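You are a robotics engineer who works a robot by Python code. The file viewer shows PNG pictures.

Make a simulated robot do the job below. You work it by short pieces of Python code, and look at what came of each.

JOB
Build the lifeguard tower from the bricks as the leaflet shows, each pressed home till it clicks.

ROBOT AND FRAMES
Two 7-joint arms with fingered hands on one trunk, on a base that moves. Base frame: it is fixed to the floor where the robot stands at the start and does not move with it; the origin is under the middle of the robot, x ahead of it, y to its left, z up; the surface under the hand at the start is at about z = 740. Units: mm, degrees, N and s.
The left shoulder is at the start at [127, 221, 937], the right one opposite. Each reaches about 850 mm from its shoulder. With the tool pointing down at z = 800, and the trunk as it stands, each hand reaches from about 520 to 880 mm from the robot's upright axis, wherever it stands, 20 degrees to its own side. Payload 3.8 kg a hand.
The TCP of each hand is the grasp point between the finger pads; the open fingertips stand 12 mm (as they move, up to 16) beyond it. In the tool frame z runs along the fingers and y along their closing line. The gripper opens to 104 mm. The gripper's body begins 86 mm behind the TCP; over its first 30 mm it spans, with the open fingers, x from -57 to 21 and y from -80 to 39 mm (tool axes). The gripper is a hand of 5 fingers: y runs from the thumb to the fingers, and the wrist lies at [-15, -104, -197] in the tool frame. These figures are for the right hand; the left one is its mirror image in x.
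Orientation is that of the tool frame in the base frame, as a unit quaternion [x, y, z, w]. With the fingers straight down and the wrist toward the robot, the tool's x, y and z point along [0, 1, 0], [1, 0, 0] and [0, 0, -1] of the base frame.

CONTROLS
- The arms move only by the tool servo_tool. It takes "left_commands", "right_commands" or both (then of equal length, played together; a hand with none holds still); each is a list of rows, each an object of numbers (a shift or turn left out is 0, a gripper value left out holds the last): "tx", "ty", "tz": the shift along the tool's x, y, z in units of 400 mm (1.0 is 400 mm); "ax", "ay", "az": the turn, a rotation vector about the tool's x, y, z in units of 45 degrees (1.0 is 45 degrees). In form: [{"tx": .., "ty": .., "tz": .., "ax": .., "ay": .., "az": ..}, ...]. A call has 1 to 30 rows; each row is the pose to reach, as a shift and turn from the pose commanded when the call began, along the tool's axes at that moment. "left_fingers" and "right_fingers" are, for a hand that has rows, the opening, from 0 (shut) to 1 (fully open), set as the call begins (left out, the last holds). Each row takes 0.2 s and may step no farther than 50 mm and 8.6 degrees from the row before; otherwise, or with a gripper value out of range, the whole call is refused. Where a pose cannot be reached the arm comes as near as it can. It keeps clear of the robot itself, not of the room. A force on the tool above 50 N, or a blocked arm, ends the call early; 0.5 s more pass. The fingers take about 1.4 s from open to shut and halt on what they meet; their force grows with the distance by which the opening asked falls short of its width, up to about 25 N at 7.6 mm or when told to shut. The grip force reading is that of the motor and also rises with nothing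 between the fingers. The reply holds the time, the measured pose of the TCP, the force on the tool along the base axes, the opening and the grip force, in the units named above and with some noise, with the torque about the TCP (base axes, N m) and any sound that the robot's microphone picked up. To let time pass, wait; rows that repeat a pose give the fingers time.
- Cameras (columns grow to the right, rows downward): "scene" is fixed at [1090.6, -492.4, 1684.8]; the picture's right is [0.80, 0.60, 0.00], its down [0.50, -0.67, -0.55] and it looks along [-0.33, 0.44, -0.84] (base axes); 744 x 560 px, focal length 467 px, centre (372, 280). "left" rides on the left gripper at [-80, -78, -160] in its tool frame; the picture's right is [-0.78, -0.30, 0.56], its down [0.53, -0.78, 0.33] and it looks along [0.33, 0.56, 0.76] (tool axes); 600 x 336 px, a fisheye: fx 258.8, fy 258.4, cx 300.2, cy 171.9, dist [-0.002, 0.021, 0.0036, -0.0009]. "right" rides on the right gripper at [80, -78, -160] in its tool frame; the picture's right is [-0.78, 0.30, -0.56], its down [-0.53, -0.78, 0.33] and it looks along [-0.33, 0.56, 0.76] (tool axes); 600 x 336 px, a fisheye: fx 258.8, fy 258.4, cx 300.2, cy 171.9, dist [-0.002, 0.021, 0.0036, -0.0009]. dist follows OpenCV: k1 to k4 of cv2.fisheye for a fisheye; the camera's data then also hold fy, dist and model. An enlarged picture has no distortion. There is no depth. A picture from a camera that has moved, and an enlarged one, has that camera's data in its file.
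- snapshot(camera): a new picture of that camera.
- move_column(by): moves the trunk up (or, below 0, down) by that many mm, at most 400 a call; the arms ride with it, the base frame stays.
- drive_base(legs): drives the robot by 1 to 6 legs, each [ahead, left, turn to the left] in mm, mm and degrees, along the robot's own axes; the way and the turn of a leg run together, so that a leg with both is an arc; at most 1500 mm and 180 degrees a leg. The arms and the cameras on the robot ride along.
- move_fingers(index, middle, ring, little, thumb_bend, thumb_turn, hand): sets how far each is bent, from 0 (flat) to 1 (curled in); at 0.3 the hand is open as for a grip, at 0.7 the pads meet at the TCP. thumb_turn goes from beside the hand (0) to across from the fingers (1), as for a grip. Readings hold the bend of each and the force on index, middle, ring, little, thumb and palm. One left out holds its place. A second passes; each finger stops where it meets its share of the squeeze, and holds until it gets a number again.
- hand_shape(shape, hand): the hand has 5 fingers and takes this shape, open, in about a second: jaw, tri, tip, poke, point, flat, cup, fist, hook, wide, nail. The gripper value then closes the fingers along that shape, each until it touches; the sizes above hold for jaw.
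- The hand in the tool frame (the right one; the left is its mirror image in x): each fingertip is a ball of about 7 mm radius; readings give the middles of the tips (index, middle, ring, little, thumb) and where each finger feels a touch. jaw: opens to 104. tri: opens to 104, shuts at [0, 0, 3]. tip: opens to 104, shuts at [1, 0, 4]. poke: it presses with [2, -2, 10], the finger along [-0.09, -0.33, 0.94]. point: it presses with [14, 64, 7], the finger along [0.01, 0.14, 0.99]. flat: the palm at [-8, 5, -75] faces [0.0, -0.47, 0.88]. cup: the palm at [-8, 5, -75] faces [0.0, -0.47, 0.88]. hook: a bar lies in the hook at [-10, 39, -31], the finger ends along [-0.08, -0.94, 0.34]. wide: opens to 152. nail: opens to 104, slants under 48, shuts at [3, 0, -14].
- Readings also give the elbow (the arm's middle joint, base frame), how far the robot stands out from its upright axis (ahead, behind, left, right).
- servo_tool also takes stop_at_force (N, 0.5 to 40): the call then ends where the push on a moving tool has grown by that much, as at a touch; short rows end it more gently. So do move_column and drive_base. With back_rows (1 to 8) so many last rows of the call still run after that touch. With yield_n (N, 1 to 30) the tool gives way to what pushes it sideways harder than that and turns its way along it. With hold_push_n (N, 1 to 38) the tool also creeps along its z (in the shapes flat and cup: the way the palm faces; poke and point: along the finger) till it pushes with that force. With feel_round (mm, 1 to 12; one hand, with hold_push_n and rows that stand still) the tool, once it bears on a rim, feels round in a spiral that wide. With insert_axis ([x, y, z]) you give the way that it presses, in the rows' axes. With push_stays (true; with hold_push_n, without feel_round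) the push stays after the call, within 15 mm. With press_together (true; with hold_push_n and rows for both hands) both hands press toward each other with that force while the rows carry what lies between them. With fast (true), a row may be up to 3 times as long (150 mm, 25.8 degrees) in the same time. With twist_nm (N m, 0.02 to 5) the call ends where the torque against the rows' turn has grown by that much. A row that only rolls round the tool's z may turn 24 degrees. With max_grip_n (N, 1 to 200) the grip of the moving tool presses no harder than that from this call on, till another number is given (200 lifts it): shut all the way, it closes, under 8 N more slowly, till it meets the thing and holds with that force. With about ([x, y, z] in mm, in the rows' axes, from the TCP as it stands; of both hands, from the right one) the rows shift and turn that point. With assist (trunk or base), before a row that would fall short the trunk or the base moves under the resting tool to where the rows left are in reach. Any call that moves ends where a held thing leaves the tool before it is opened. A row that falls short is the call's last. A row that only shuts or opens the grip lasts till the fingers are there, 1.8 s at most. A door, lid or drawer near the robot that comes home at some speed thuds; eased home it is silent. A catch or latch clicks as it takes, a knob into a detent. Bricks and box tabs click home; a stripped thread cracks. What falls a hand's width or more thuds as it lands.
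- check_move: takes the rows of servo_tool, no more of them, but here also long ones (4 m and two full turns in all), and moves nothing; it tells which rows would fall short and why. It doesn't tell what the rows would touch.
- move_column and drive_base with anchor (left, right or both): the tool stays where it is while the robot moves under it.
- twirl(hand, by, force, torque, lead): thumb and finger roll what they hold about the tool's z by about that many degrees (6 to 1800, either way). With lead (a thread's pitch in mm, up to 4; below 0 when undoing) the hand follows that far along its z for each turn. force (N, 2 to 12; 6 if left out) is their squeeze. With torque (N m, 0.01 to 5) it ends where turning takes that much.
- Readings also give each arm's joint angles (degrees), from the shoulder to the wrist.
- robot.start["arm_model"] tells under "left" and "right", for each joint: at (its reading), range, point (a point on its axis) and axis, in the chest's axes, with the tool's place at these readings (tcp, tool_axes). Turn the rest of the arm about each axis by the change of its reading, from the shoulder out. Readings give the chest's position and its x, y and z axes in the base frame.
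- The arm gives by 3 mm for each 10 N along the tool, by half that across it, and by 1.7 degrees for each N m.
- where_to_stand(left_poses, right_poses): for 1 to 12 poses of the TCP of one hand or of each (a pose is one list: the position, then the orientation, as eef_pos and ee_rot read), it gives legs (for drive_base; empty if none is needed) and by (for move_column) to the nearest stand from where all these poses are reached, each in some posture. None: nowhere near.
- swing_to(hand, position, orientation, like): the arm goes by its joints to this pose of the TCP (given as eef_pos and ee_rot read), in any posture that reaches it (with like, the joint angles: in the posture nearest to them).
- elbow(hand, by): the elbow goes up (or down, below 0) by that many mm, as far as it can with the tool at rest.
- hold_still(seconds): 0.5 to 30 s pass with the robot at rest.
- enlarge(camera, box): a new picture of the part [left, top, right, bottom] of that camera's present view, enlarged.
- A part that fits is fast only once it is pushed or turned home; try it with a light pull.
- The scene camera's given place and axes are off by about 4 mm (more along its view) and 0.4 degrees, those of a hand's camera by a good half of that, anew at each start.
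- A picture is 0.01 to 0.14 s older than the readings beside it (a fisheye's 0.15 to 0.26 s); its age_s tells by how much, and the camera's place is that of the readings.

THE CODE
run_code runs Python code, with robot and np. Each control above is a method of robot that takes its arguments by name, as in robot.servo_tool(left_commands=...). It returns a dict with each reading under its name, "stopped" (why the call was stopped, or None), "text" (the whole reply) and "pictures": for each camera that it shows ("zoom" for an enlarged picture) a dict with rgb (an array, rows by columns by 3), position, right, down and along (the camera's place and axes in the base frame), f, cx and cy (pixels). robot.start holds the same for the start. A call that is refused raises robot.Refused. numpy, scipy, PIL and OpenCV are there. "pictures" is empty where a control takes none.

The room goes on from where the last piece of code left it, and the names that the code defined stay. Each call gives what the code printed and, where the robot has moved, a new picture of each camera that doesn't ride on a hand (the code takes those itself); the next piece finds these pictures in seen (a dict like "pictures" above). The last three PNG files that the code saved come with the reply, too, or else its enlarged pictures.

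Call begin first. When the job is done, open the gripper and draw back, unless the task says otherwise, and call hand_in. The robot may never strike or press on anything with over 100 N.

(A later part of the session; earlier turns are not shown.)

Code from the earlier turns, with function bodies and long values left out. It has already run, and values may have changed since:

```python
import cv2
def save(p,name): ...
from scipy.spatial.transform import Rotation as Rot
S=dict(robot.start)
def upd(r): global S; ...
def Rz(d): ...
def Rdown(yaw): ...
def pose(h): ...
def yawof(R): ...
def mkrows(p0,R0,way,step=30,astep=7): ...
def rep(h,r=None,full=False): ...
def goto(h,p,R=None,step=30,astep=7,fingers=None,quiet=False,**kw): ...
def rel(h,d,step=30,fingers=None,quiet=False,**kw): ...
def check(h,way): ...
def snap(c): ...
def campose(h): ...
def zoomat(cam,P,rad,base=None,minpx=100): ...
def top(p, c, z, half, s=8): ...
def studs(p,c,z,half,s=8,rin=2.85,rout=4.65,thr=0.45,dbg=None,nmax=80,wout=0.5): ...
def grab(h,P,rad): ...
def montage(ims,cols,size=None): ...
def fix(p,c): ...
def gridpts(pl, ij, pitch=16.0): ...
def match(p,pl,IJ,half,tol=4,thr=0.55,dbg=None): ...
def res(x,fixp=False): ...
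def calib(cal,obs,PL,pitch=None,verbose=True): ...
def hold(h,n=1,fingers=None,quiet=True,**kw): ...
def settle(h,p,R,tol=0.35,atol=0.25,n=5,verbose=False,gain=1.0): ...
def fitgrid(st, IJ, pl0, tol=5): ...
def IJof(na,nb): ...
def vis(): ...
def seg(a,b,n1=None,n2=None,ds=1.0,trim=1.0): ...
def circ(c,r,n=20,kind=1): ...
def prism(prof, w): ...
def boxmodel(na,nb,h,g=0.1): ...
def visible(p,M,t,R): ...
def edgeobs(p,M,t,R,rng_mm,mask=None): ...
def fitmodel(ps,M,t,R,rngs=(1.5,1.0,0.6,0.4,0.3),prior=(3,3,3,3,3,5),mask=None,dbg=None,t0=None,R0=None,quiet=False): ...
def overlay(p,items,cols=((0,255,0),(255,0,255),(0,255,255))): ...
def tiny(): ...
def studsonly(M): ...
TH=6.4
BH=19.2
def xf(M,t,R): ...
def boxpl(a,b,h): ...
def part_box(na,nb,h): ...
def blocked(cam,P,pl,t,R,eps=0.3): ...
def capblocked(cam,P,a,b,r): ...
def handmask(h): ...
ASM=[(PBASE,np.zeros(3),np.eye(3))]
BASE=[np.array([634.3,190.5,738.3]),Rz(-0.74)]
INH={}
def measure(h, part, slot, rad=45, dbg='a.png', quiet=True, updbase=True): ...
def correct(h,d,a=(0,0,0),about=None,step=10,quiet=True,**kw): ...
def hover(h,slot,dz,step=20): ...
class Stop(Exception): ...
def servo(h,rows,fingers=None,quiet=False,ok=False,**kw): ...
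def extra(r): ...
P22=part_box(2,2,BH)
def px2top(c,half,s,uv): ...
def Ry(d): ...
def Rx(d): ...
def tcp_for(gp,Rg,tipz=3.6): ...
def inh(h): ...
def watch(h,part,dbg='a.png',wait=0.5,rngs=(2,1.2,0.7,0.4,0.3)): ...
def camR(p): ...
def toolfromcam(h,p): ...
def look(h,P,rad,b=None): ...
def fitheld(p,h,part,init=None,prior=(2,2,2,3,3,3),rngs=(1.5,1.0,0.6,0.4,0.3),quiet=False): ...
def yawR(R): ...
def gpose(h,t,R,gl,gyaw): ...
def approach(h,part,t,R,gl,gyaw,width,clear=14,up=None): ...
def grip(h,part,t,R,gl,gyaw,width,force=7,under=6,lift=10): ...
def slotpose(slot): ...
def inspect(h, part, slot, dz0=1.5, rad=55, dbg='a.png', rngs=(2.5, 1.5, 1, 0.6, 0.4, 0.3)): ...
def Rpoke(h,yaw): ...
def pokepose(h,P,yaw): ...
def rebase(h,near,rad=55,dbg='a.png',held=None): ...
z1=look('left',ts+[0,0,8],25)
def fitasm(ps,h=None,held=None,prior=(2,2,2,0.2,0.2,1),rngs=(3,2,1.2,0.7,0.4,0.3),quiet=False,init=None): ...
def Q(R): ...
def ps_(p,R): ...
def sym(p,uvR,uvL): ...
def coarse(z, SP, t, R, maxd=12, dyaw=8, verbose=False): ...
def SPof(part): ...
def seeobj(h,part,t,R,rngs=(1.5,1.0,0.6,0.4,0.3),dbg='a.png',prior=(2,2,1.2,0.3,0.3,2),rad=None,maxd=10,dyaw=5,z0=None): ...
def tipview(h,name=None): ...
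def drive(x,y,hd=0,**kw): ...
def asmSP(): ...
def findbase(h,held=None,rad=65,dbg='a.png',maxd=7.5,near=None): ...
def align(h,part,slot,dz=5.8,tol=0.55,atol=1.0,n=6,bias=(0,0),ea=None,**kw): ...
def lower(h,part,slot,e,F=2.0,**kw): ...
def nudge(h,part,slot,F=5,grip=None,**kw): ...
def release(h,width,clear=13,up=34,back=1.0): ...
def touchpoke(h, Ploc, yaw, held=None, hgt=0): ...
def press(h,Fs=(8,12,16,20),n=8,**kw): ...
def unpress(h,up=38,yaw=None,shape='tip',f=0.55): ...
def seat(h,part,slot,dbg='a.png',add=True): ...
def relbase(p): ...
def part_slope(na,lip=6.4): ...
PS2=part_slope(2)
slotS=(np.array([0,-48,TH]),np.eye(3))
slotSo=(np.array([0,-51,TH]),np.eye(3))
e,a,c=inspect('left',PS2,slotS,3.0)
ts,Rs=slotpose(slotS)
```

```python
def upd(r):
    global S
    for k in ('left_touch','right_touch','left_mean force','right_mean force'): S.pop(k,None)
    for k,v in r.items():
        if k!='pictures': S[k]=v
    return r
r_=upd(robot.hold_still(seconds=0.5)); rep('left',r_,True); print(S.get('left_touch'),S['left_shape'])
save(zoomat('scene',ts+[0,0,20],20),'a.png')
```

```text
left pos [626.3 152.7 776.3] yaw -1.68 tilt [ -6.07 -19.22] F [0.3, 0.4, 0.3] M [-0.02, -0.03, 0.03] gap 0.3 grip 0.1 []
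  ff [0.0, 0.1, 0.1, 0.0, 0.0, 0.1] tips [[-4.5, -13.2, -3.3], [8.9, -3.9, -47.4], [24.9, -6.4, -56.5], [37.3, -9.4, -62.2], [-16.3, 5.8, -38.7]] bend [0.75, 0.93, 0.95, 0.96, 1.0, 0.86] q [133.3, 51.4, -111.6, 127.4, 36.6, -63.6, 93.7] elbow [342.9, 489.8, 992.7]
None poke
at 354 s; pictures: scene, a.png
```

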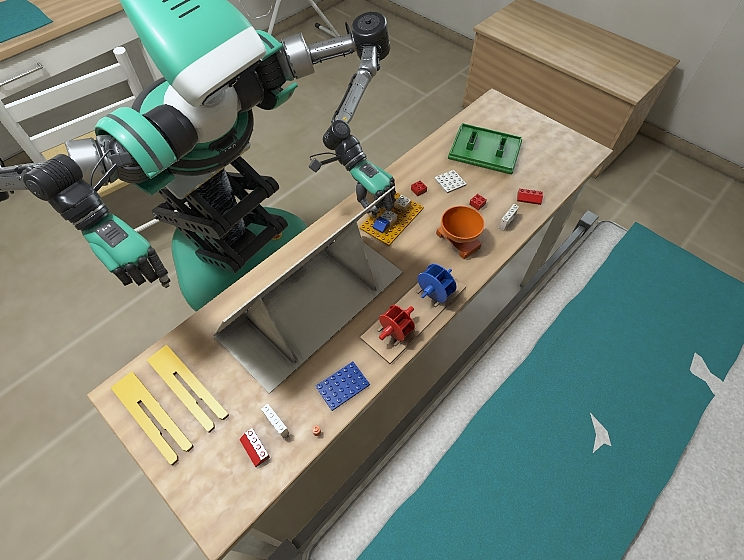

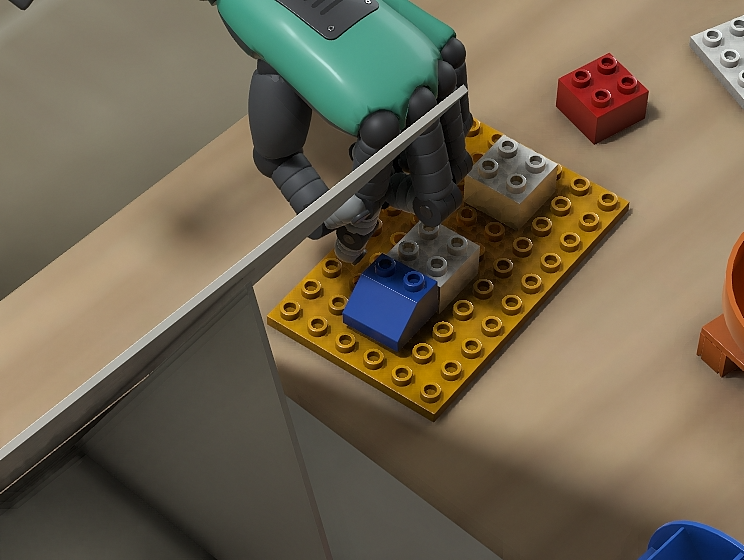

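```python
rel('left',[0,0,30],step=6,quiet=True); rep('left',None,True)
upd(robot.hand_shape(shape='tip',hand='left')); hold('left',3,0.55); rep('left',None,True)
e,a,c=inspect('left',PS2,slotS,3.0)
r_=upd(robot.hand_shape(shape='poke',hand='left')); rep('left',r_,True)
for i in range(3):
    upd(robot.hold_still(seconds=0.7)); print(S['left_fingertips'][0],S['left_fingertips'][4],S['left_bend'],S['left_finger forces'])
```

```text
left pos [626.1 153.1 805.7] yaw -1.68 tilt [ -6.07 -19.22] F [0.1, 0.3, -0.3] M [0.02, -0.01, 0.02] gap 0.3 grip 0.0 
  ff [0.0, 0.0, 0.0, 0.0, 0.1, 0.0] tips [[-3.9, -11.0, -0.8], [8.9, -3.9, -47.4], [24.9, -6.4, -56.5], [37.3, -9.4, -62.2], [-16.5, 5.0, -37.0]] bend [0.74, 0.93, 0.95, 0.96, 1.0, 0.86] q [135.9, 52.2, -108.7, 127.4, 42.3, -64.6, 90.0] elbow [337.8, 492.0, 1002.4]
left pos [626.2 153.  805.6] yaw -1.68 tilt [ -6.07 -19.22] F [-0.3, -0.9, 0.1] M [0.02, 0.01, 0.02] gap 56.4 grip 0.1 
  ff [0.0, 0.1, 0.0, 0.1, 0.0, 0.0] tips [[0.2, 35.3, 4.0], [8.9, -3.7, -47.8], [25.1, -7.3, -56.2], [35.9, -9.1, -62.2], [0.6, -35.9, 3.7]] bend [0.48, 0.93, 0.95, 0.96, 0.49, 1.0] q [135.9, 52.2, -108.7, 127.4, 42.3, -64.6, 90.1] elbow [337.8, 492.0, 1002.4]
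offset [ 1.76 -0.1   0.49] angles [ 0.23 -0.21  0.44] base [629.99 193.32 741.04] 0.37
left pos [626.1 153.  805.7] yaw -1.68 tilt [ -6.07 -19.22] F [-0.3, -0.6, -0.3] M [0.04, 0.0, 0.0] gap 0.2 grip 0.1 []
  ff [0.0, 0.0, 0.1, 0.1, 0.0, 0.0] tips [[-1.6, 2.5, 3.4], [9.1, -2.6, -42.2], [25.2, -5.8, -51.5], [37.1, -9.0, -55.1], [-9.5, 0.2, -38.9]] bend [0.7, 0.9, 0.93, 0.92, 1.0, 0.96] q [135.9, 52.2, -108.7, 127.4, 42.3, -64.6, 90.1] elbow [337.8, 492.0, 1002.4]
[-2.2, 0.8, 3.8] [-6.4, -3.1, -40.8] [0.71, 0.93, 0.95, 0.96, 1.0, 1.0] [0.0, 0.0, 0.0, 0.1, 0.1, 0.0]
[-2.2, 0.8, 3.8] [-6.4, -3.1, -40.8] [0.71, 0.93, 0.95, 0.96, 1.0, 1.0] [0.1, 0.0, 0.0, 0.0, 0.0, 0.0]
[-2.2, 0.8, 3.8] [-6.4, -3.1, -40.8] [0.71, 0.93, 0.95, 0.96, 1.0, 1.0] [0.1, 0.1, 0.0, 0.1, 0.0, 0.0]
at 363 s; pictures: scene, a.png
```

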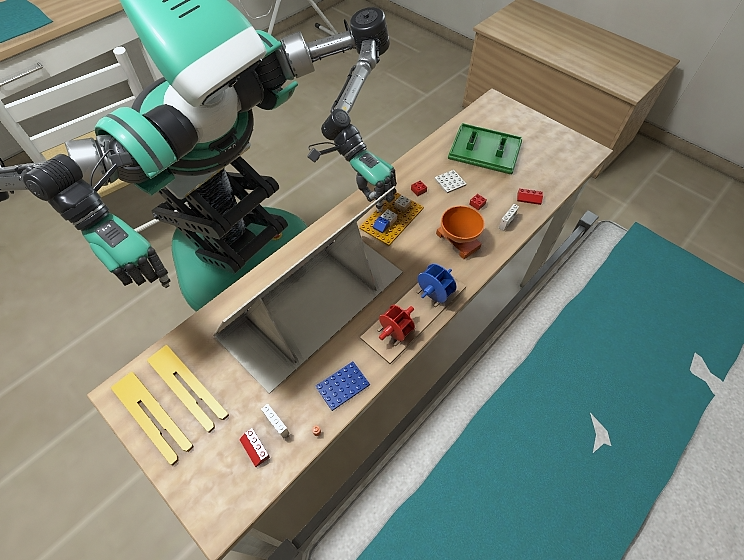

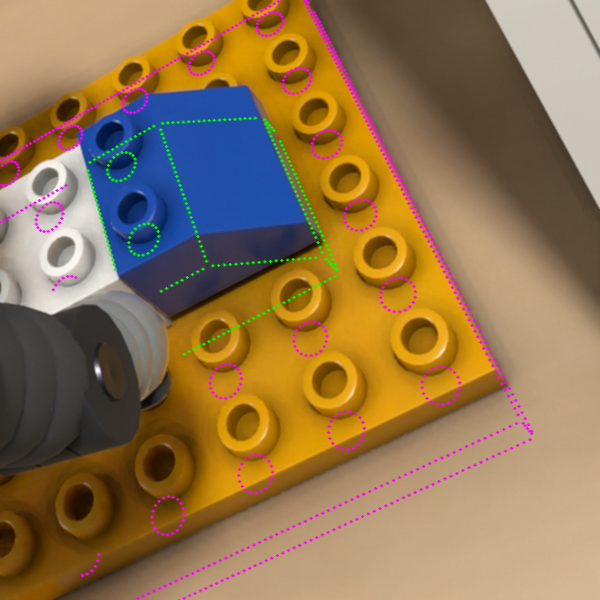

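```python
rel('left',[0,10,5],quiet=True)
upd(robot.hand_shape(shape='tip',hand='left')); hold('left',3,0.6)
goto('left',[635,200,815],Rdown(0),astep=5,quiet=True)
upd(robot.hold_still(seconds=0.5)); z=look('left',[638,175,750],75)
t,R=coarse(z,asmSP(),np.array([637,192,738.4]),Rz(0),14,8,True); BASE[0],BASE[1]=t,R
findbase('left',dbg='b.png',rad=75)
e,a,c=inspect('left',PS2,slotS,3.0)
```

```text
coarse [636.88 192.96 738.4 ] 0.0 39 27.748517712000194
  fit [637.15 193.16 737.46] [-0.16  0.04  0.37] n 1589 inl 0.71
offset [-0.4  -0.51  4.99] angles [-0.3  -3.58  0.01] base [637.12 193.2  737.42] 0.41
at 369 s; pictures: scene, b.png, a.png
```

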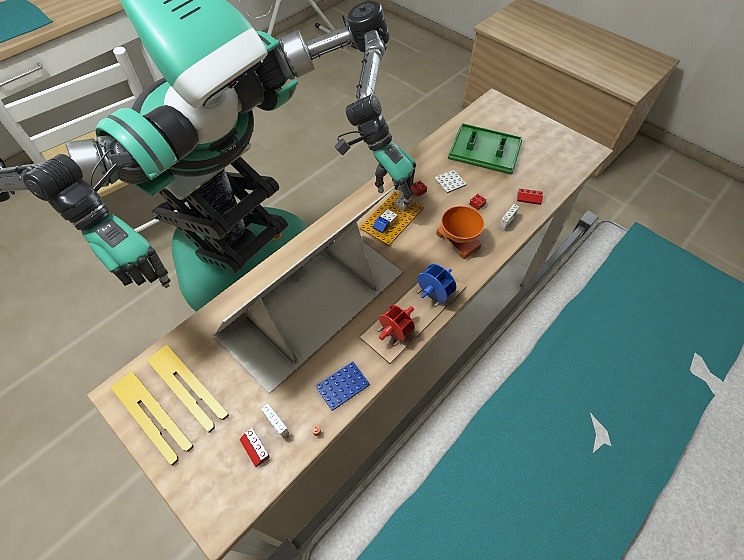

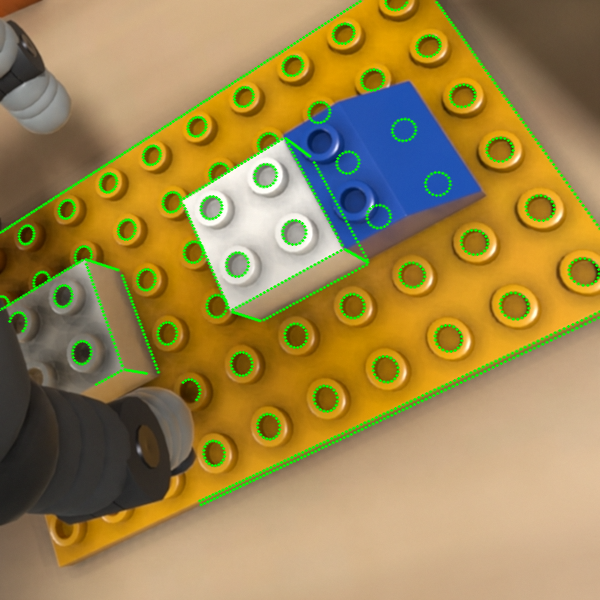

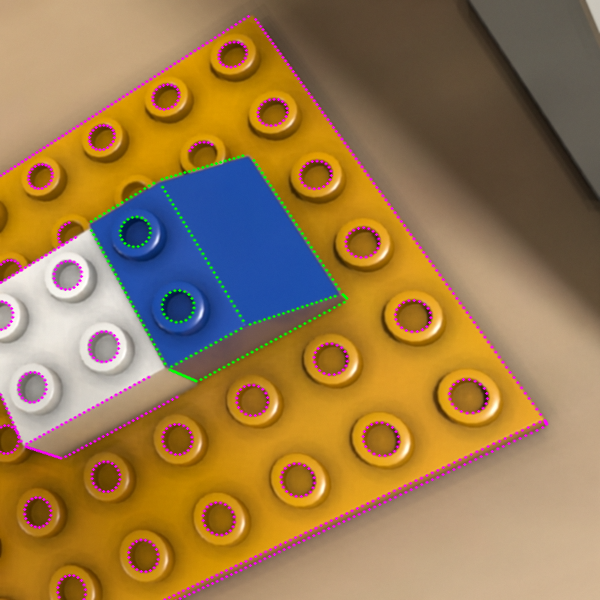

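```python
def mkpoke(h):
    for k in range(3):
        upd(robot.hand_shape(shape='poke',hand=h)); upd(robot.hold_still(seconds=1.0))
        f=np.array(S[h+'_fingertips'][0]); 
        if np.linalg.norm(f-[-2 if h=='left' else 2,1.3,3.8])<2.8: return
        print('poke off',f,S[h+'_fingertips'][4]); upd(robot.hand_shape(shape='tip',hand=h)); hold(h,3,0.6)
    raise Stop('no poke shape')
def touchpoke(h,Ploc,yaw,held=None,hgt=0):
    P=BASE[0]+BASE[1]@np.asarray(Ploc,float); p,Rp=pokepose(h,P,yaw)
    goto(h,p+[0,0,14+hgt],Rp,step=10,astep=4,quiet=True)
    rebase(h,P-[0,0,10],held=held,dbg=None); P=BASE[0]+BASE[1]@np.asarray(Ploc,float); p,Rp=pokepose(h,P,yaw)
    f=np.array(S[h+'_fingertips'][0])
    if np.linalg.norm(f-[-2 if h=='left' else 2,1.3,3.8])>2.8: raise Stop('finger off %s'%f)
    goto(h,p+[0,0,6],Rp,step=3,quiet=True)
    r=rel(h,[0,0,-10],step=1,stop_at_force=2.0,quiet=True); print('  touch at',pose(h)[0]-p,S.get(h+'_touch'),S[h+'_fingertips'][0])
    if not r['stopped']: raise Stop('no touch')
goto('left',[637,165,805],Rdown(0),quiet=True)
e,a,c=inspect('left',PS2,slotS,3.5)
mkpoke('left')
ts,Rs=slotpose(slotS)
touchpoke('left',slotS[0]+[0,6,BH+3.5+2.5],0,held=(PS2,ts+[0,0,3],Rs))
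upd(robot.hold_still(seconds=0.5)); save(look('left',ts+[0,0,15],35),'b.png')
```

```text
offset [ 0.07 -0.14  3.3 ] angles [-0.59 -3.35 -0.15] base [637.41 192.05 738.05] 0.31
poke off [-3.5 -2.5  2.5] [-6.4, -3.9, -41.1]
base [637.76 192.03 738.36] 0.34
left pos [636.6 152.8 780.8] yaw 0.99 tilt [ -4.96 -19.34] F [0.6, -1.2, 1.1] M [-0.01, -0.07, 0.0] gap 0.3 grip 0.1 ["stopped in row 7 (left hand): the force on the tool changed by as much as was asked; the commanded pose now lies on the row's line, as far along as the tool got"]
  touch at [1.73 0.46 0.01] [[-0.3, 3.1, 10.5], None, None, None, None] [-2.1, 0.2, 2.5]
at 384 s; pictures: scene, a.png, b.png
```

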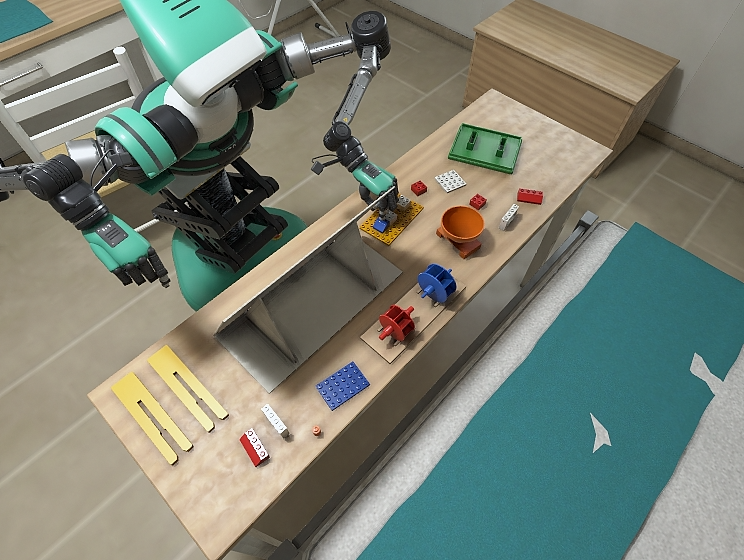

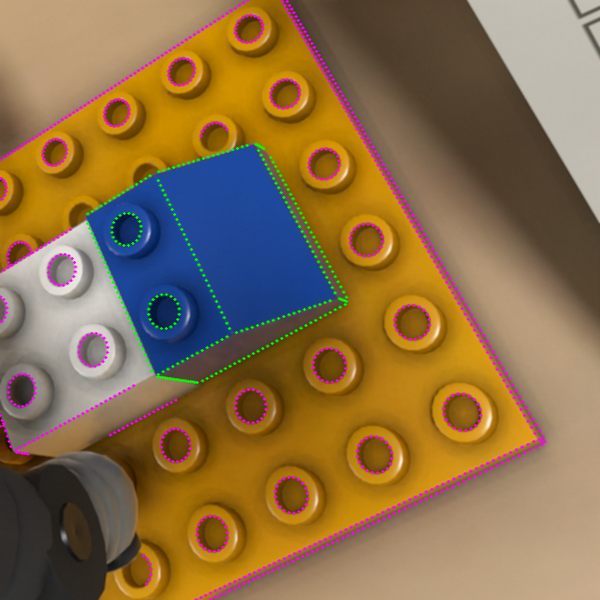

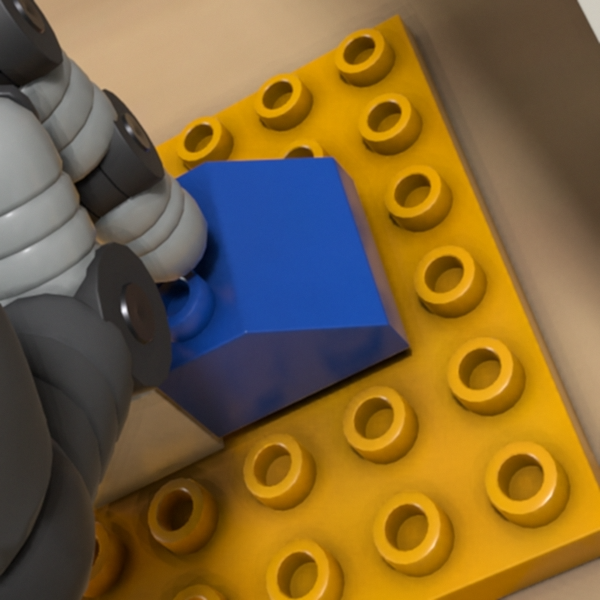

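```python
ok=press('left',(7,11,15),yield_n=1.0); print(ok)
upd(robot.hold_still(seconds=0.5)); save(look('left',ts+[0,0,15],35),'b.png')
if ok:
    unpress('left',yaw=0); seat('left',PS2,slotS)
```

```text
F 7 [-1.9, 0.1, 5.9] pos [634.2, 152.0, 777.8] [-2.0, 3.8, 3.8] []
  F 11 [3.8, -0.6, 9.7] pos [639.4, 151.5, 777.2] [-4.2, -5.7, -0.7] []
left pos [639.6 150.4 775. ] yaw 0.86 tilt [ -5.55 -19.75] F [-0.8, -1.6, 13.4] M [-0.02, 0.06, 0.0] gap 0.3 grip 0.0 ['heard: click']
  F 15 [-0.8, -1.6, 13.4] pos [639.6, 150.4, 775.0] [-3.9, -8.2, -0.8] ['heard: click']
True
offset [-0.28 -0.36  1.24] angles [-1.16 -0.23  0.02] base [635.28 195.35 738.29] 0.22
seat height 0.32
at 398 s; pictures: scene, b.png, a.png
```

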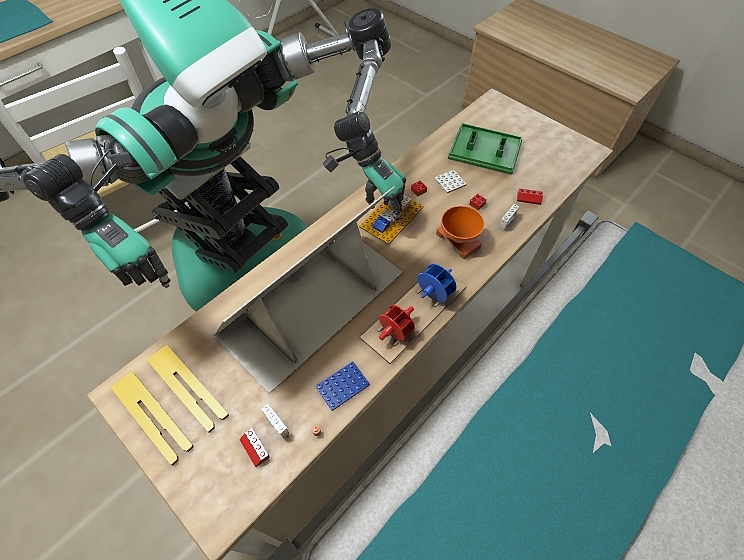

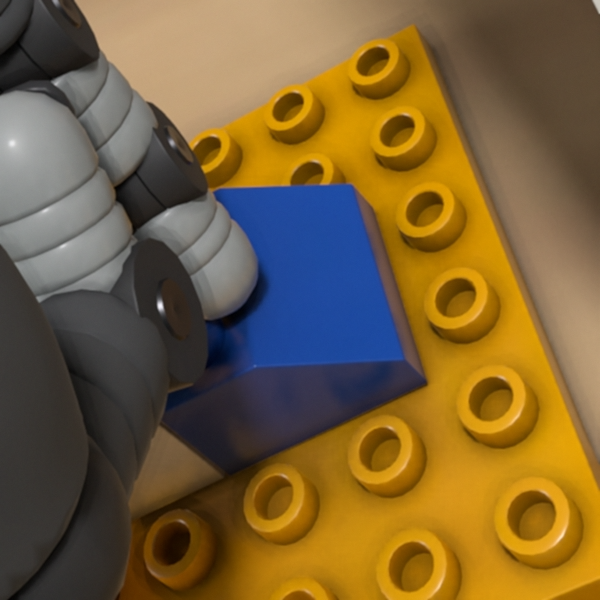

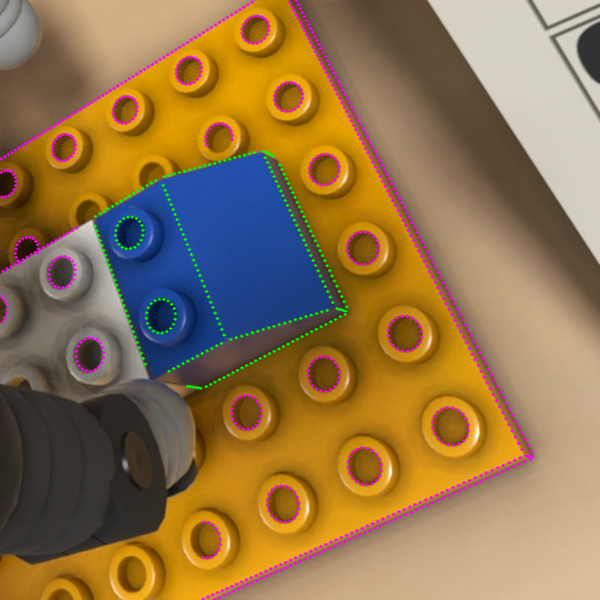

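```python
goto('left',[630,315,825],Rdown(-10),quiet=True)
for mg in (10,200,10,200):
    upd(robot.hand_shape(shape='tip',hand='left')); hold('left',3,0.45,max_grip_n=mg)
    upd(robot.hand_shape(shape='poke',hand='left')); o=[S['left_fingertips'][0]]
    for i in range(4): upd(robot.hold_still(seconds=0.5)); o.append(S['left_fingertips'][0])
    print(mg,o,S['left_fingertips'][4])
upd(robot.hand_shape(shape='tip',hand='left')); hold('left',3,0.5)
upd(robot.hold_still(seconds=0.5)); z=look('left',[636,320,750],38); st=studs(z,[636,320],761.4,35,dbg='a.png',nmax=4); print(st)
```

```text
10 [[-1.5, 0.2, 3.3], [-1.6, 1.2, 3.5], [-1.6, 1.2, 3.5], [-1.6, 1.2, 3.5], [-1.6, 1.2, 3.5]] [-6.6, -3.6, -41.0]
200 [[-1.5, 5.0, 5.1], [-2.7, 0.2, 2.5], [-2.7, 0.2, 2.5], [-2.7, 0.2, 2.5], [-2.7, 0.2, 2.5]] [-6.3, -2.9, -40.5]
10 [[-2.0, 6.3, 5.4], [-2.9, -0.2, 2.8], [-2.9, -0.2, 2.8], [-2.9, -0.2, 2.8], [-2.9, -0.2, 2.8]] [-5.5, -2.8, -40.5]
200 [[-1.4, 6.6, 5.5], [-1.2, 1.0, 3.1], [-2.8, 0.0, 3.3], [-2.8, 0.0, 3.3], [-2.8, 0.0, 3.3]] [-5.3, -3.2, -41.0]
[[643.16 307.26 761.4    0.84]
 [628.01 312.31 761.4    0.83]
 [633.06 327.46 761.4    0.83]
 [648.18 322.4  761.4    0.81]]
at 429 s; pictures: scene, a.png
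```

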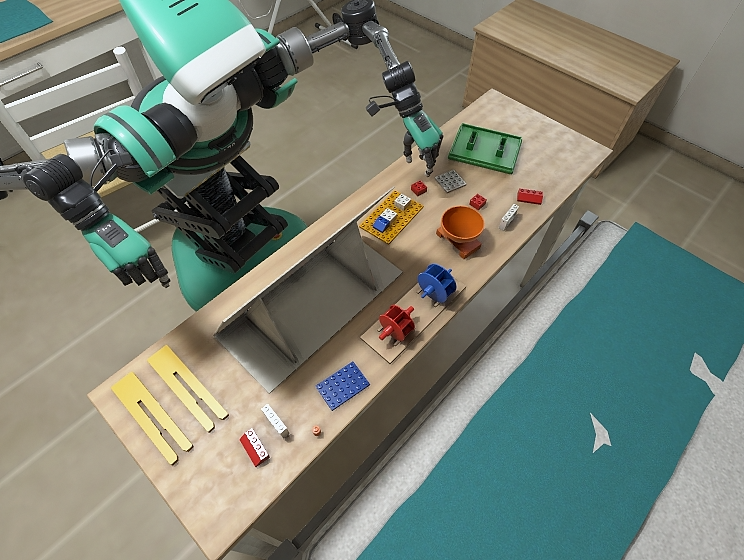

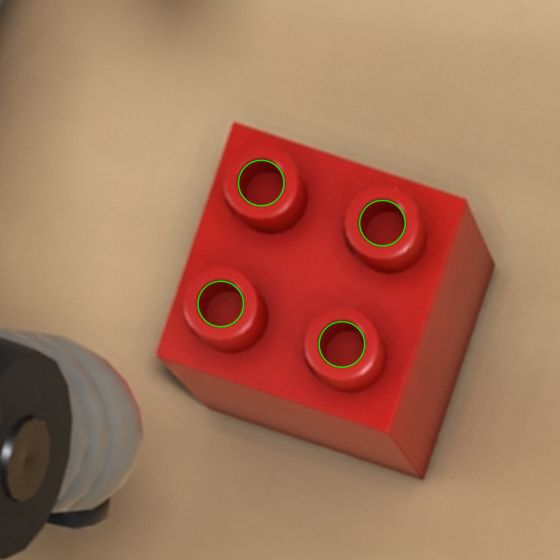

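```python
t=np.r_[st[:,:2].mean(0),738.4]; R=Rz(-18.4)
t,R=approach('left',P22,t,R,[0,0,13.5],0,31.6)
t,R=grip('left',P22,t,R,[0,0,13.5],0,31.6,force=7,under=9)
rel('left',[0,0,35],step=10,quiet=True)
slotR1=(np.array([0,48,TH+BH]),np.eye(3))
hover('left',slotR1,25,step=12)
findbase('left',P22,dbg=None)
hover('left',slotR1,9,step=6)
e,a,c=align('left',P22,slotR1)
e,a,c=lower('left',P22,slotR1,e)
```

```text
fit [638.27 318.42 736.91] [  0.02  -0.09 -18.7 ] n 283 inl 0.82
  fit [639.25 318.1  736.51] [ -0.15   0.15 -18.72] n 269 inl 0.78
err [-1.15  1.56 -0.39] 0.057229919485006775
left pos [640.2 318.7 755.4] yaw -18.71 tilt [-0.16  0.03] F [0.3, 0.2, -0.2] M [0.02, -0.01, -0.02] gap 30.0 grip 7.3 []
[[-0.5, 16.0, 3.1], None, None, None, [-0.9, -16.9, 1.6]]
inhand [ 0.34 -0.17 17.68] [-0.48  0.64 -0.91] world [637.82 319.96 738.3 ] [  0.73  -0.58 -17.85] gap 30.0 ff [5.7, 0.0, 0.1, 0.0, 5.8, 0.0]
inhand [ 0.51 -0.   17.91] [-0.51  0.83 -1.04] world [637.06 319.21 746.85] [  0.92  -0.6  -17.7 ] gap 30.0 ff [5.8, 0.1, 0.0, 0.1, 5.8, 0.0]
left pos [634.5 245.2 804.3] yaw -0.81 tilt [-0.73  0.41] F [0.3, 0.5, 0.5] M [0.02, -0.02, 0.01] gap 30.7 grip 7.3 []
  fit [635.   196.74 737.3 ] [-0.33 -0.01  0.15] n 1823 inl 0.73
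left pos [634.8 243.9 790.2] yaw -1.14 tilt [-1.37  0.58] F [-0.5, -0.5, 0.2] M [0.03, 0.0, 0.06] gap 30.7 grip 6.9 []
offset [ 0.27 -1.    8.87] angles [-0.23  0.45 -1.43] base [635.26 197.25 738.12] 0.04 inhand [ 0.33  0.38 18.54]
offset [-0.63 -0.67  6.76] angles [-0.32  0.34 -0.43] base [635.18 195.8  737.54] 0.04 inhand [ 0.2   0.21 18.34]
offset [ 0.09 -0.64  5.64] angles [-0.25  0.29 -0.45] base [635.74 195.23 737.96] 0.13 inhand [ 0.26  0.3  18.42]
offset [ 0.07 -0.62  5.7 ] angles [-0.26  0.34 -0.43] base [635.75 195.2  738.  ] 0.13 inhand [ 0.24  0.28 18.43]
offset [0.01 0.23 6.88] angles [-0.28  0.24 -0.44] base [634.93 195.96 738.66] 0.12 inhand [ 0.26  0.31 18.45]
left pos [636.6 244.3 782.9] yaw -0.01 tilt [-1.38  0.57] F [-0.3, -0.2, 1.4] M [0.0, -0.02, -0.01] gap 31.0 grip 7.4 ["stopped in row 8 (left hand): the force on the tool changed by as much as was asked; the commanded pose now lies on the row's line, as far along as the tool got"]
offset [ 0.57 -0.22  2.31] angles [ 1.5   0.1  -0.38] base [635.3  195.48 736.62] 0.20 inhand [ 0.56  0.31 18.09]
at 450 s; pictures: scene, a.png
```

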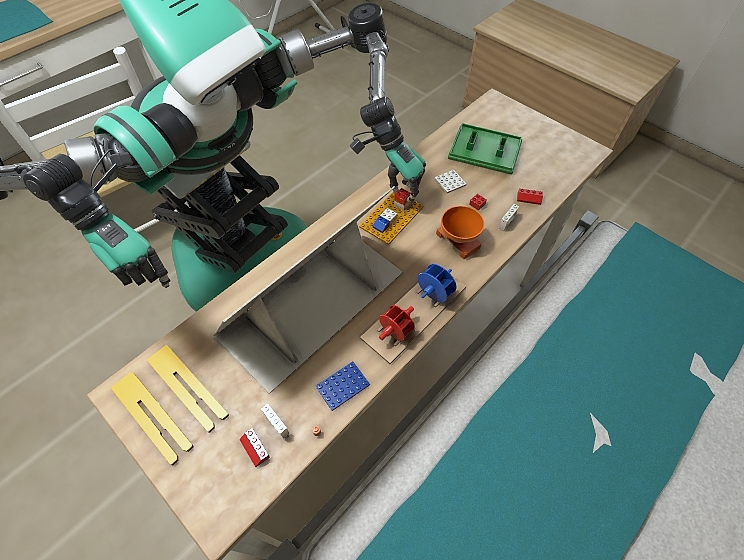

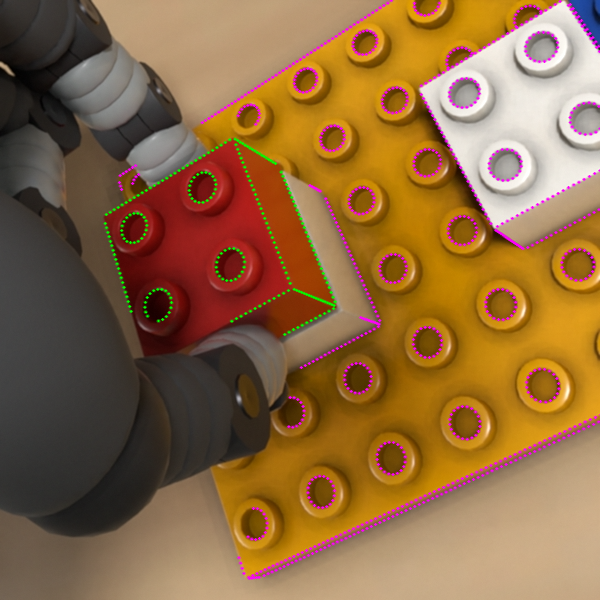

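```python
def pinchpress(h,part,slot,width,grip=13,Fs=(5,9,12,15),maxslip=4.5,**kw):
    hold(h,2,(width-10)/104,max_grip_n=grip); z0=INH[h][0][2]
    for F in Fs:
        r=hold(h,8,hold_push_n=F,yield_n=1.0,quiet=True); print('  F',F,S[h+'_contact_force'],S[h+'_finger forces'],S.get(h+'_touch'),extra(r))
        e,a,c=measure(h,part,slot,**kw)
        if 'click' in r['text']: return True
        if np.abs(e[:2]).max()>1.0 or np.abs(a).max()>4 or z0-INH[h][0][2]>maxslip: break
    return False
ok=pinchpress('left',P22,slotR1,31.6); print(ok)
```

```text
F 5 [-0.9, 0.6, 4.4] [11.8, 0.1, 0.0, 0.0, 12.2, 0.0] [[-0.3, 15.3, 3.8], None, None, None, [-0.3, -16.8, 2.4]] []
offset [0.76 0.7  1.38] angles [0.48 0.23 0.09] base [634.67 195.08 737.72] 0.30 inhand [ 0.72  0.02 17.94]
  F 9 [-0.2, 0.8, 7.0] [12.3, 0.0, 0.0, 0.0, 12.4, 0.0] [[0.3, 15.0, 4.2], None, None, None, [0.4, -15.7, 3.0]] []
offset [ 0.85  0.74 -0.05] angles [0.33 0.12 0.1 ] base [635.07 195.61 738.2 ] 0.28 inhand [ 0.84  0.15 17.65]
left pos [636.8 243.7 778.1] yaw 0.08 tilt [-1.46  0.16] F [0.7, 1.7, 10.9] M [0.02, -0.01, 0.04] gap 27.4 grip 12.7 ['heard: click']
  F 12 [0.7, 1.7, 10.9] [13.1, 0.0, 0.0, 0.1, 12.7, 0.0] [[0.6, 14.0, 3.1], None, None, None, [0.3, -15.7, 2.2]] ['heard: click']
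offset [ 1.05  0.91 -2.06] angles [ 0.94 -0.14  0.05] base [635.19 195.28 738.17] 0.33 inhand [ 1.22  0.32 17.28]
True
at 457 s; pictures: scene, a.png
```

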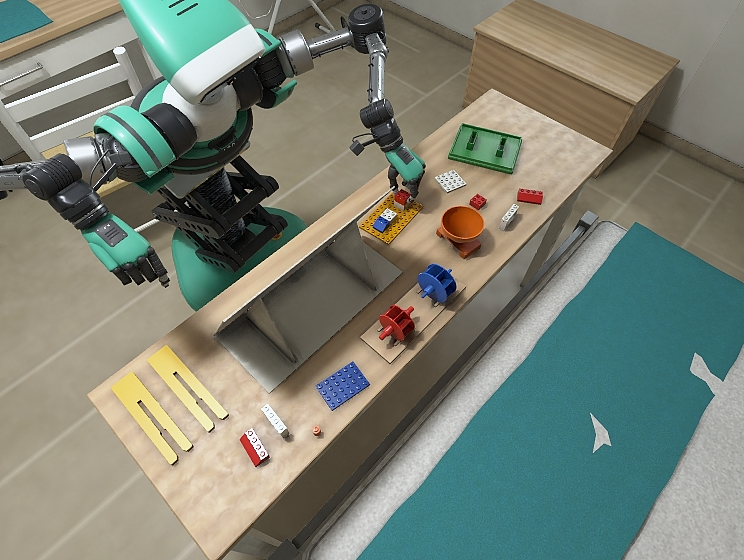

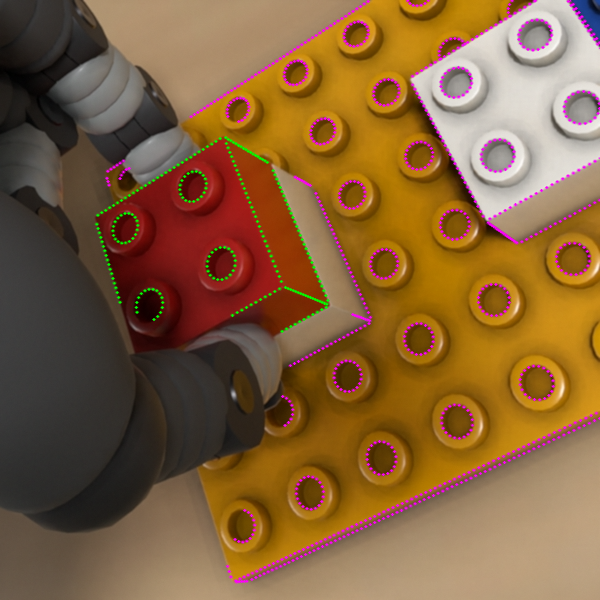

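```python
release('left',31.6,up=30,back=2)
seat('left',P22,slotR1,add=False)
ts,Rs=slotpose(slotR1); b=snap('left'); zR=look('left',ts+[0,0,10],25,b); zB=look('left',ts-[0,20,10],60,b)
def setlg(p,mode):
    x=p['rgb'].astype(np.float32)
    if mode=='log': p['_lg']=np.log(cv2.GaussianBlur(x,(0,0),0.9)+25)
    else:
        g=float(mode); y=cv2.GaussianBlur((x/255)**g,(0,0),0.9); m=cv2.GaussianBlur(y,(0,0),14)
        p['_lg']=(y/(m+0.2**g)/g).astype(np.float32)
for mode in ('log',1.0,1.5,2.2):
    setlg(zR,mode); setlg(zB,mode)
    M2,t2,R2=fitasm(zB,'left',(P22,ts,Rs),quiet=True,rngs=(1,.6,.4,.3)); t0=t2+R2@slotR1[0]
    M=P22['M']; M=M[~handmask('left')(zR['position'],M[:,:3]@Rs.T+ts)]
    t1,R1=fitmodel(zR,M,t0,Rs,rngs=(1,.6,.4,.3),prior=(3,3,3,3,3,3),quiet=True); print(mode,t2,t1-t0,np.degrees(Rot.from_matrix(R1@R2.T).as_rotvec()))
    # earlier white brick picture
    zw=dict(z1); 
```

```text
offset [ 0.96  0.76 -1.86] angles [ 0.87 -0.62  0.05] base [636.59 195.02 738.06] -0.01
seat height -0.36
log [636.73 195.09 737.97] [ 0.81  0.7  -1.87] [ 0.84 -0.48  0.03]
1.0 [636.75 195.16 737.75] [ 0.48  0.44 -1.22] [ 0.55 -0.49  0.01]
1.5 [636.76 195.2  737.71] [ 0.4   0.36 -1.05] [ 0.45 -0.43 -0.01]
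2.2 [636.77 195.23 737.71] [ 0.3   0.27 -0.87] [ 0.37 -0.37 -0.01]
at 463 s; pictures: scene, a.png
```

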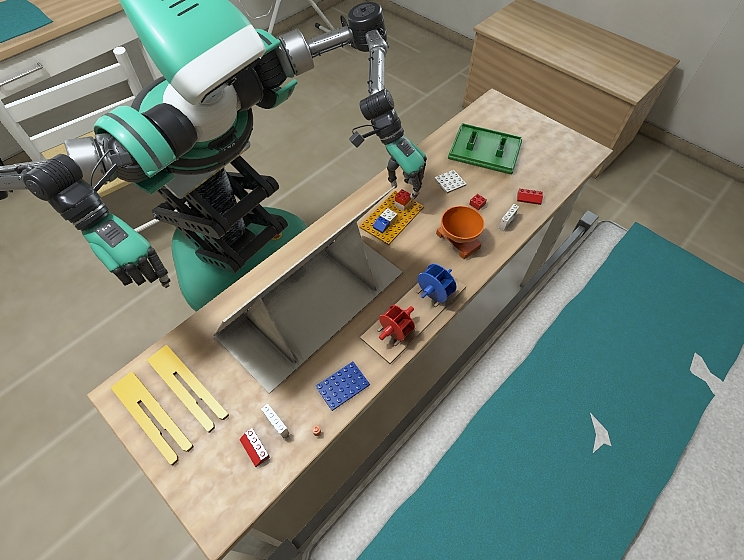

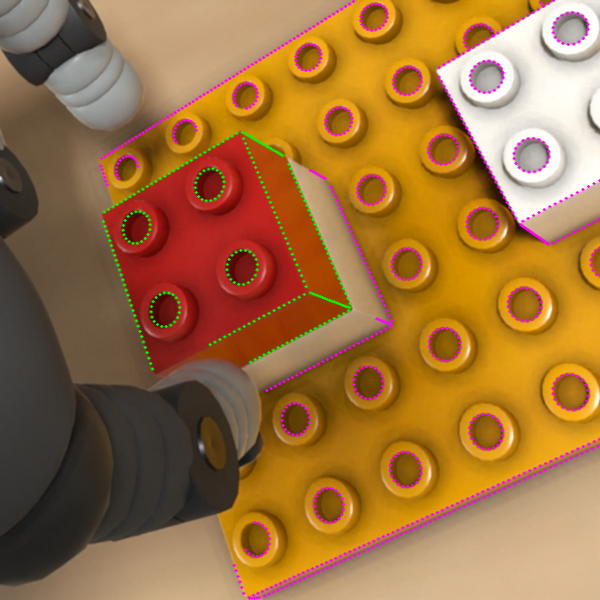

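```python
_edgeobs=edgeobs
def edgeobs(p,M,t,R,rng_mm,mask=None):
    if '_lg' not in p: setlg(p,2.0)
    return _edgeobs(p,M,t,R,rng_mm,mask)
ASM.append((P22,*slotR1))
goto('left',[680,350,840],Rdown(-4),quiet=True); goto('left',[790,378,810],Rdown(-4),step=20)
t,R=seeobj('left',P22,np.array([793,374,738.4]),Rz(-4),dbg='b.png')
t,R=approach('left',P22,t,R,[0,0,13.5],0,31.6)
t,R=grip('left',P22,t,R,[0,0,13.5],0,31.6,force=7,under=9)
```

```text
left pos [787.1 378.5 808.2] yaw -3.89 tilt [0.25 0.07] F [-0.4, 0.0, -0.1] M [0.0, -0.01, -0.03] gap 44.5 grip 0.0 []
  fit [792.85 372.5  737.14] [ 0.03 -0.12 -7.29] n 317 inl 0.84
  fit [792.94 372.93 736.34] [ 0.04 -0.02 -7.31] n 279 inl 0.82
  fit [791.41 372.85 737.19] [ 0.07 -0.01 -7.09] n 280 inl 0.86
err [-0.57  0.27 -1.86] 0.23270060811582116
left pos [793.9 371.9 755.2] yaw -6.81 tilt [-0.33 -0.14] F [0.2, 0.5, 0.4] M [0.02, 0.03, 0.03] gap 31.1 grip 7.1 []
[[-0.6, 14.4, 3.2], None, None, None, [-0.5, -15.9, 2.2]]
inhand [ 0.63 -0.35 17.71] [-0.21  0.4  -0.17] world [791.92 373.77 738.64] [ 0.36 -0.21 -6.93] gap 31.1 ff [5.6, 0.1, 0.0, 0.1, 5.7, 0.0]
inhand [ 0.72 -0.27 17.89] [-0.43  0.47 -0.17] world [792.31 374.4  747.6 ] [ 0.51 -0.45 -6.87] gap 31.1 ff [5.6, 0.0, 0.0, 0.0, 5.5, 0.1]
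at 475 s; pictures: scene, b.png, a.png
```

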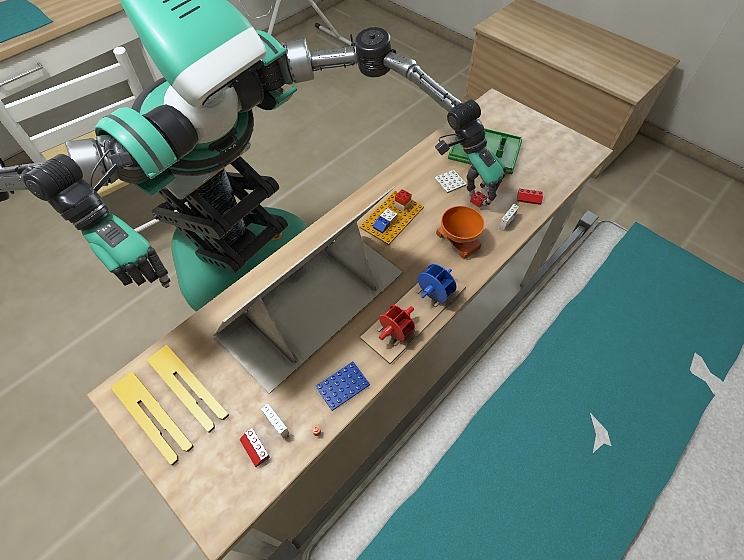

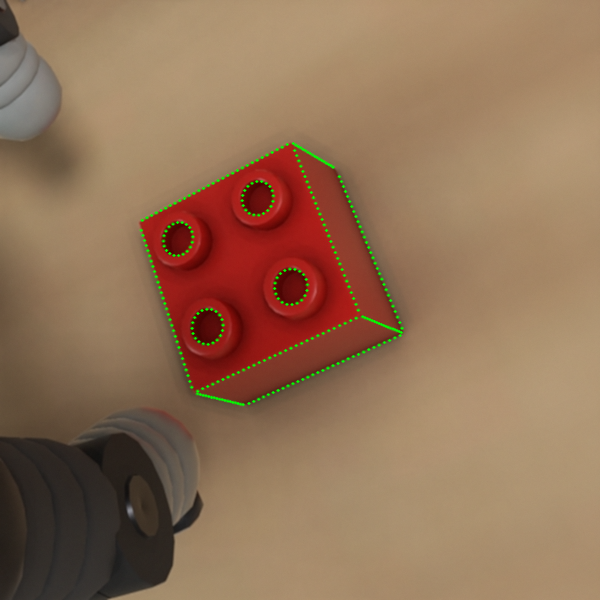

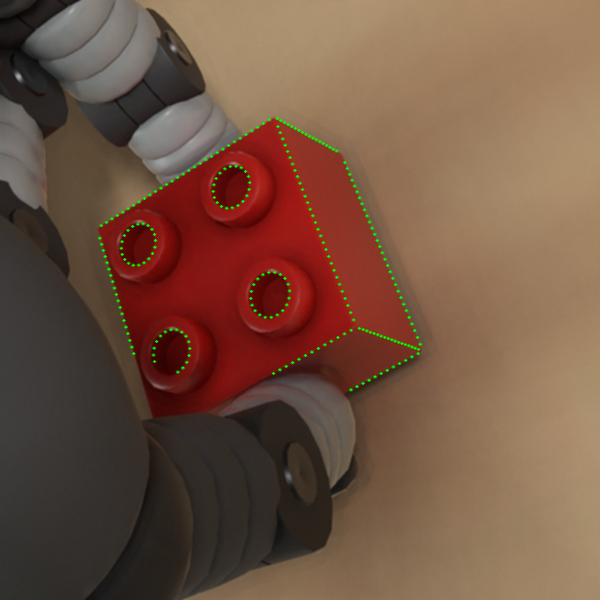

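```python
rel('left',[0,0,45],step=10,quiet=True)
goto('left',[640,340,825],Rdown(0),step=15,quiet=True)
slotR2=(np.array([0,-16,TH+BH]),np.eye(3))
hover('left',slotR2,42,step=12)
findbase('left',P22,dbg=None)
hover('left',slotR2,9,step=6)
e,a,c=align('left',P22,slotR2,bias=(0.2,0.2))
e,a,c=lower('left',P22,slotR2,e)
if np.abs(e[:2]).max()<0.9 and e[2]<3.9:
    ok=pinchpress('left',P22,slotR2,31.6); print(ok)
```

```text
left pos [635.6 179.2 822.3] yaw -0.16 tilt [-1.22  0.24] F [0.2, -0.4, -0.2] M [0.0, -0.02, 0.01] gap 28.6 grip 7.3 []
  fit [636.76 195.21 737.98] [-0.3   0.02  0.01] n 1190 inl 0.67
left pos [637.8 179.3 790.1] yaw -0.33 tilt [-1.3   0.33] F [0.4, -0.5, -0.2] M [-0.01, 0.02, 0.04] gap 28.6 grip 6.9 []
offset [0.37 0.36 9.65] angles [-0.17  1.73  0.09] base [636.07 195.56 737.  ] -0.04 inhand [ 0.74 -0.25 18.29]
offset [-1.62 -1.46  9.3 ] angles [-1.45  1.62  0.62] base [636.26 194.83 737.98] -0.10 inhand [-1.03 -1.78 15.84]
offset [-0.18  0.14  5.64] angles [-0.14  0.84  0.38] base [635.82 195.67 738.2 ] -0.10 inhand [-0.69 -1.8  16.08]
left pos [637.6 178.7 785.6] yaw -0.16 tilt [-0.08 -1.7 ] F [0.7, -0.3, 2.0] M [0.01, 0.04, 0.02] gap 27.0 grip 6.7 ["stopped in row 5 (left hand): the force on the tool changed by as much as was asked; the commanded pose now lies on the row's line, as far along as the tool got"]
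offset [-0.05  0.2   5.34] angles [-1.15  0.56  0.09] base [635.68 195.67 738.24] -0.08 inhand [-0.61 -1.84 16.19]
at 489 s; pictures: scene, a.png
```

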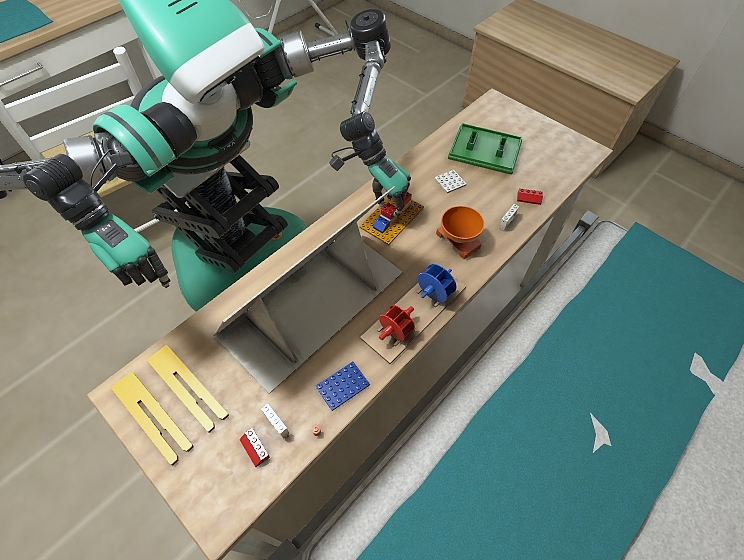

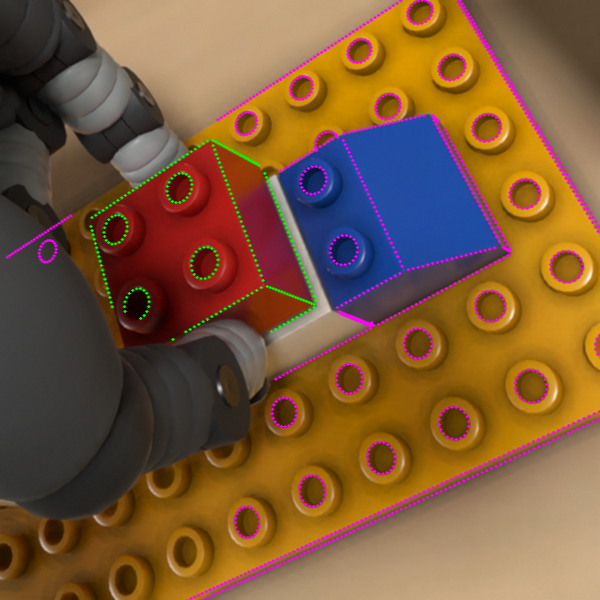

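```python
LOCK={'left':None,'right':None}
def fitheld(p,h,part,init=None,prior=(2,2,2,3,3,3),rngs=(1.5,1.0,0.6,0.4,0.3),quiet=False):
    p0,R0=p['tcp'],p['Rt']
    t,R=init if init is not None else (p0+R0@INH[h][0],R0@INH[h][1])
    if LOCK[h] is not None:
        d=t-p['position']; d=d/(d@R0[:,2]); t=t+d*(LOCK[h]-(t-p0)@R0[:,2]); prior=(2,2,0.08,1.5,1.5,2)
    M=part['M']; M=M[~handmask(h)(p['position'],M[:,:3]@R.T+t)]
    t,R=fitmodel(p,M,t,R,rngs=rngs,prior=prior,quiet=quiet)
    INH[h]=(R0.T@(t-p0),R0.T@R)
    return M,t,R
LOCK['left']=17.5
e,a,c=measure('left',P22,slotR2)
rel('left',[0,0,2],step=1,quiet=True)
e,a,c=align('left',P22,slotR2,tol=0.45)
e,a,c=lower('left',P22,slotR2,e)
```

```text
offset [0.79 0.76 4.15] angles [-1.07 -0.19 -0.07] base [635.78 195.73 738.17] -0.08 inhand [ 0.01 -0.93 17.48]
offset [0.89 1.61 5.8 ] angles [ 0.37 -0.63 -0.11] base [635.61 195.95 737.94] -0.07 inhand [ 0.25 -1.01 17.49]
offset [ 0.5  -0.35  6.41] angles [ 0.14 -0.78 -0.17] base [636.6  195.09 737.3 ] 0.01 inhand [ 0.17 -1.02 17.49]
offset [0.02 0.17 5.61] angles [-0.03 -0.06 -0.18] base [637.33 194.96 738.47] -0.03 inhand [ 0.08 -1.07 17.48]
left pos [638.  179.9 785. ] yaw -0.16 tilt [ 0.08 -1.05] F [0.1, 0.2, 1.5] M [-0.06, 0.03, 0.02] gap 27.3 grip 6.9 ["stopped in row 5 (left hand): the force on the tool changed by as much as was asked; the commanded pose now lies on the row's line, as far along as the tool got"]
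offset [0.52 0.41 3.9 ] angles [-0.63  0.52 -0.36] base [636.86 193.74 737.62] -0.12 inhand [ 0.17 -0.91 17.48]
at 495 s; pictures: scene, a.png
```

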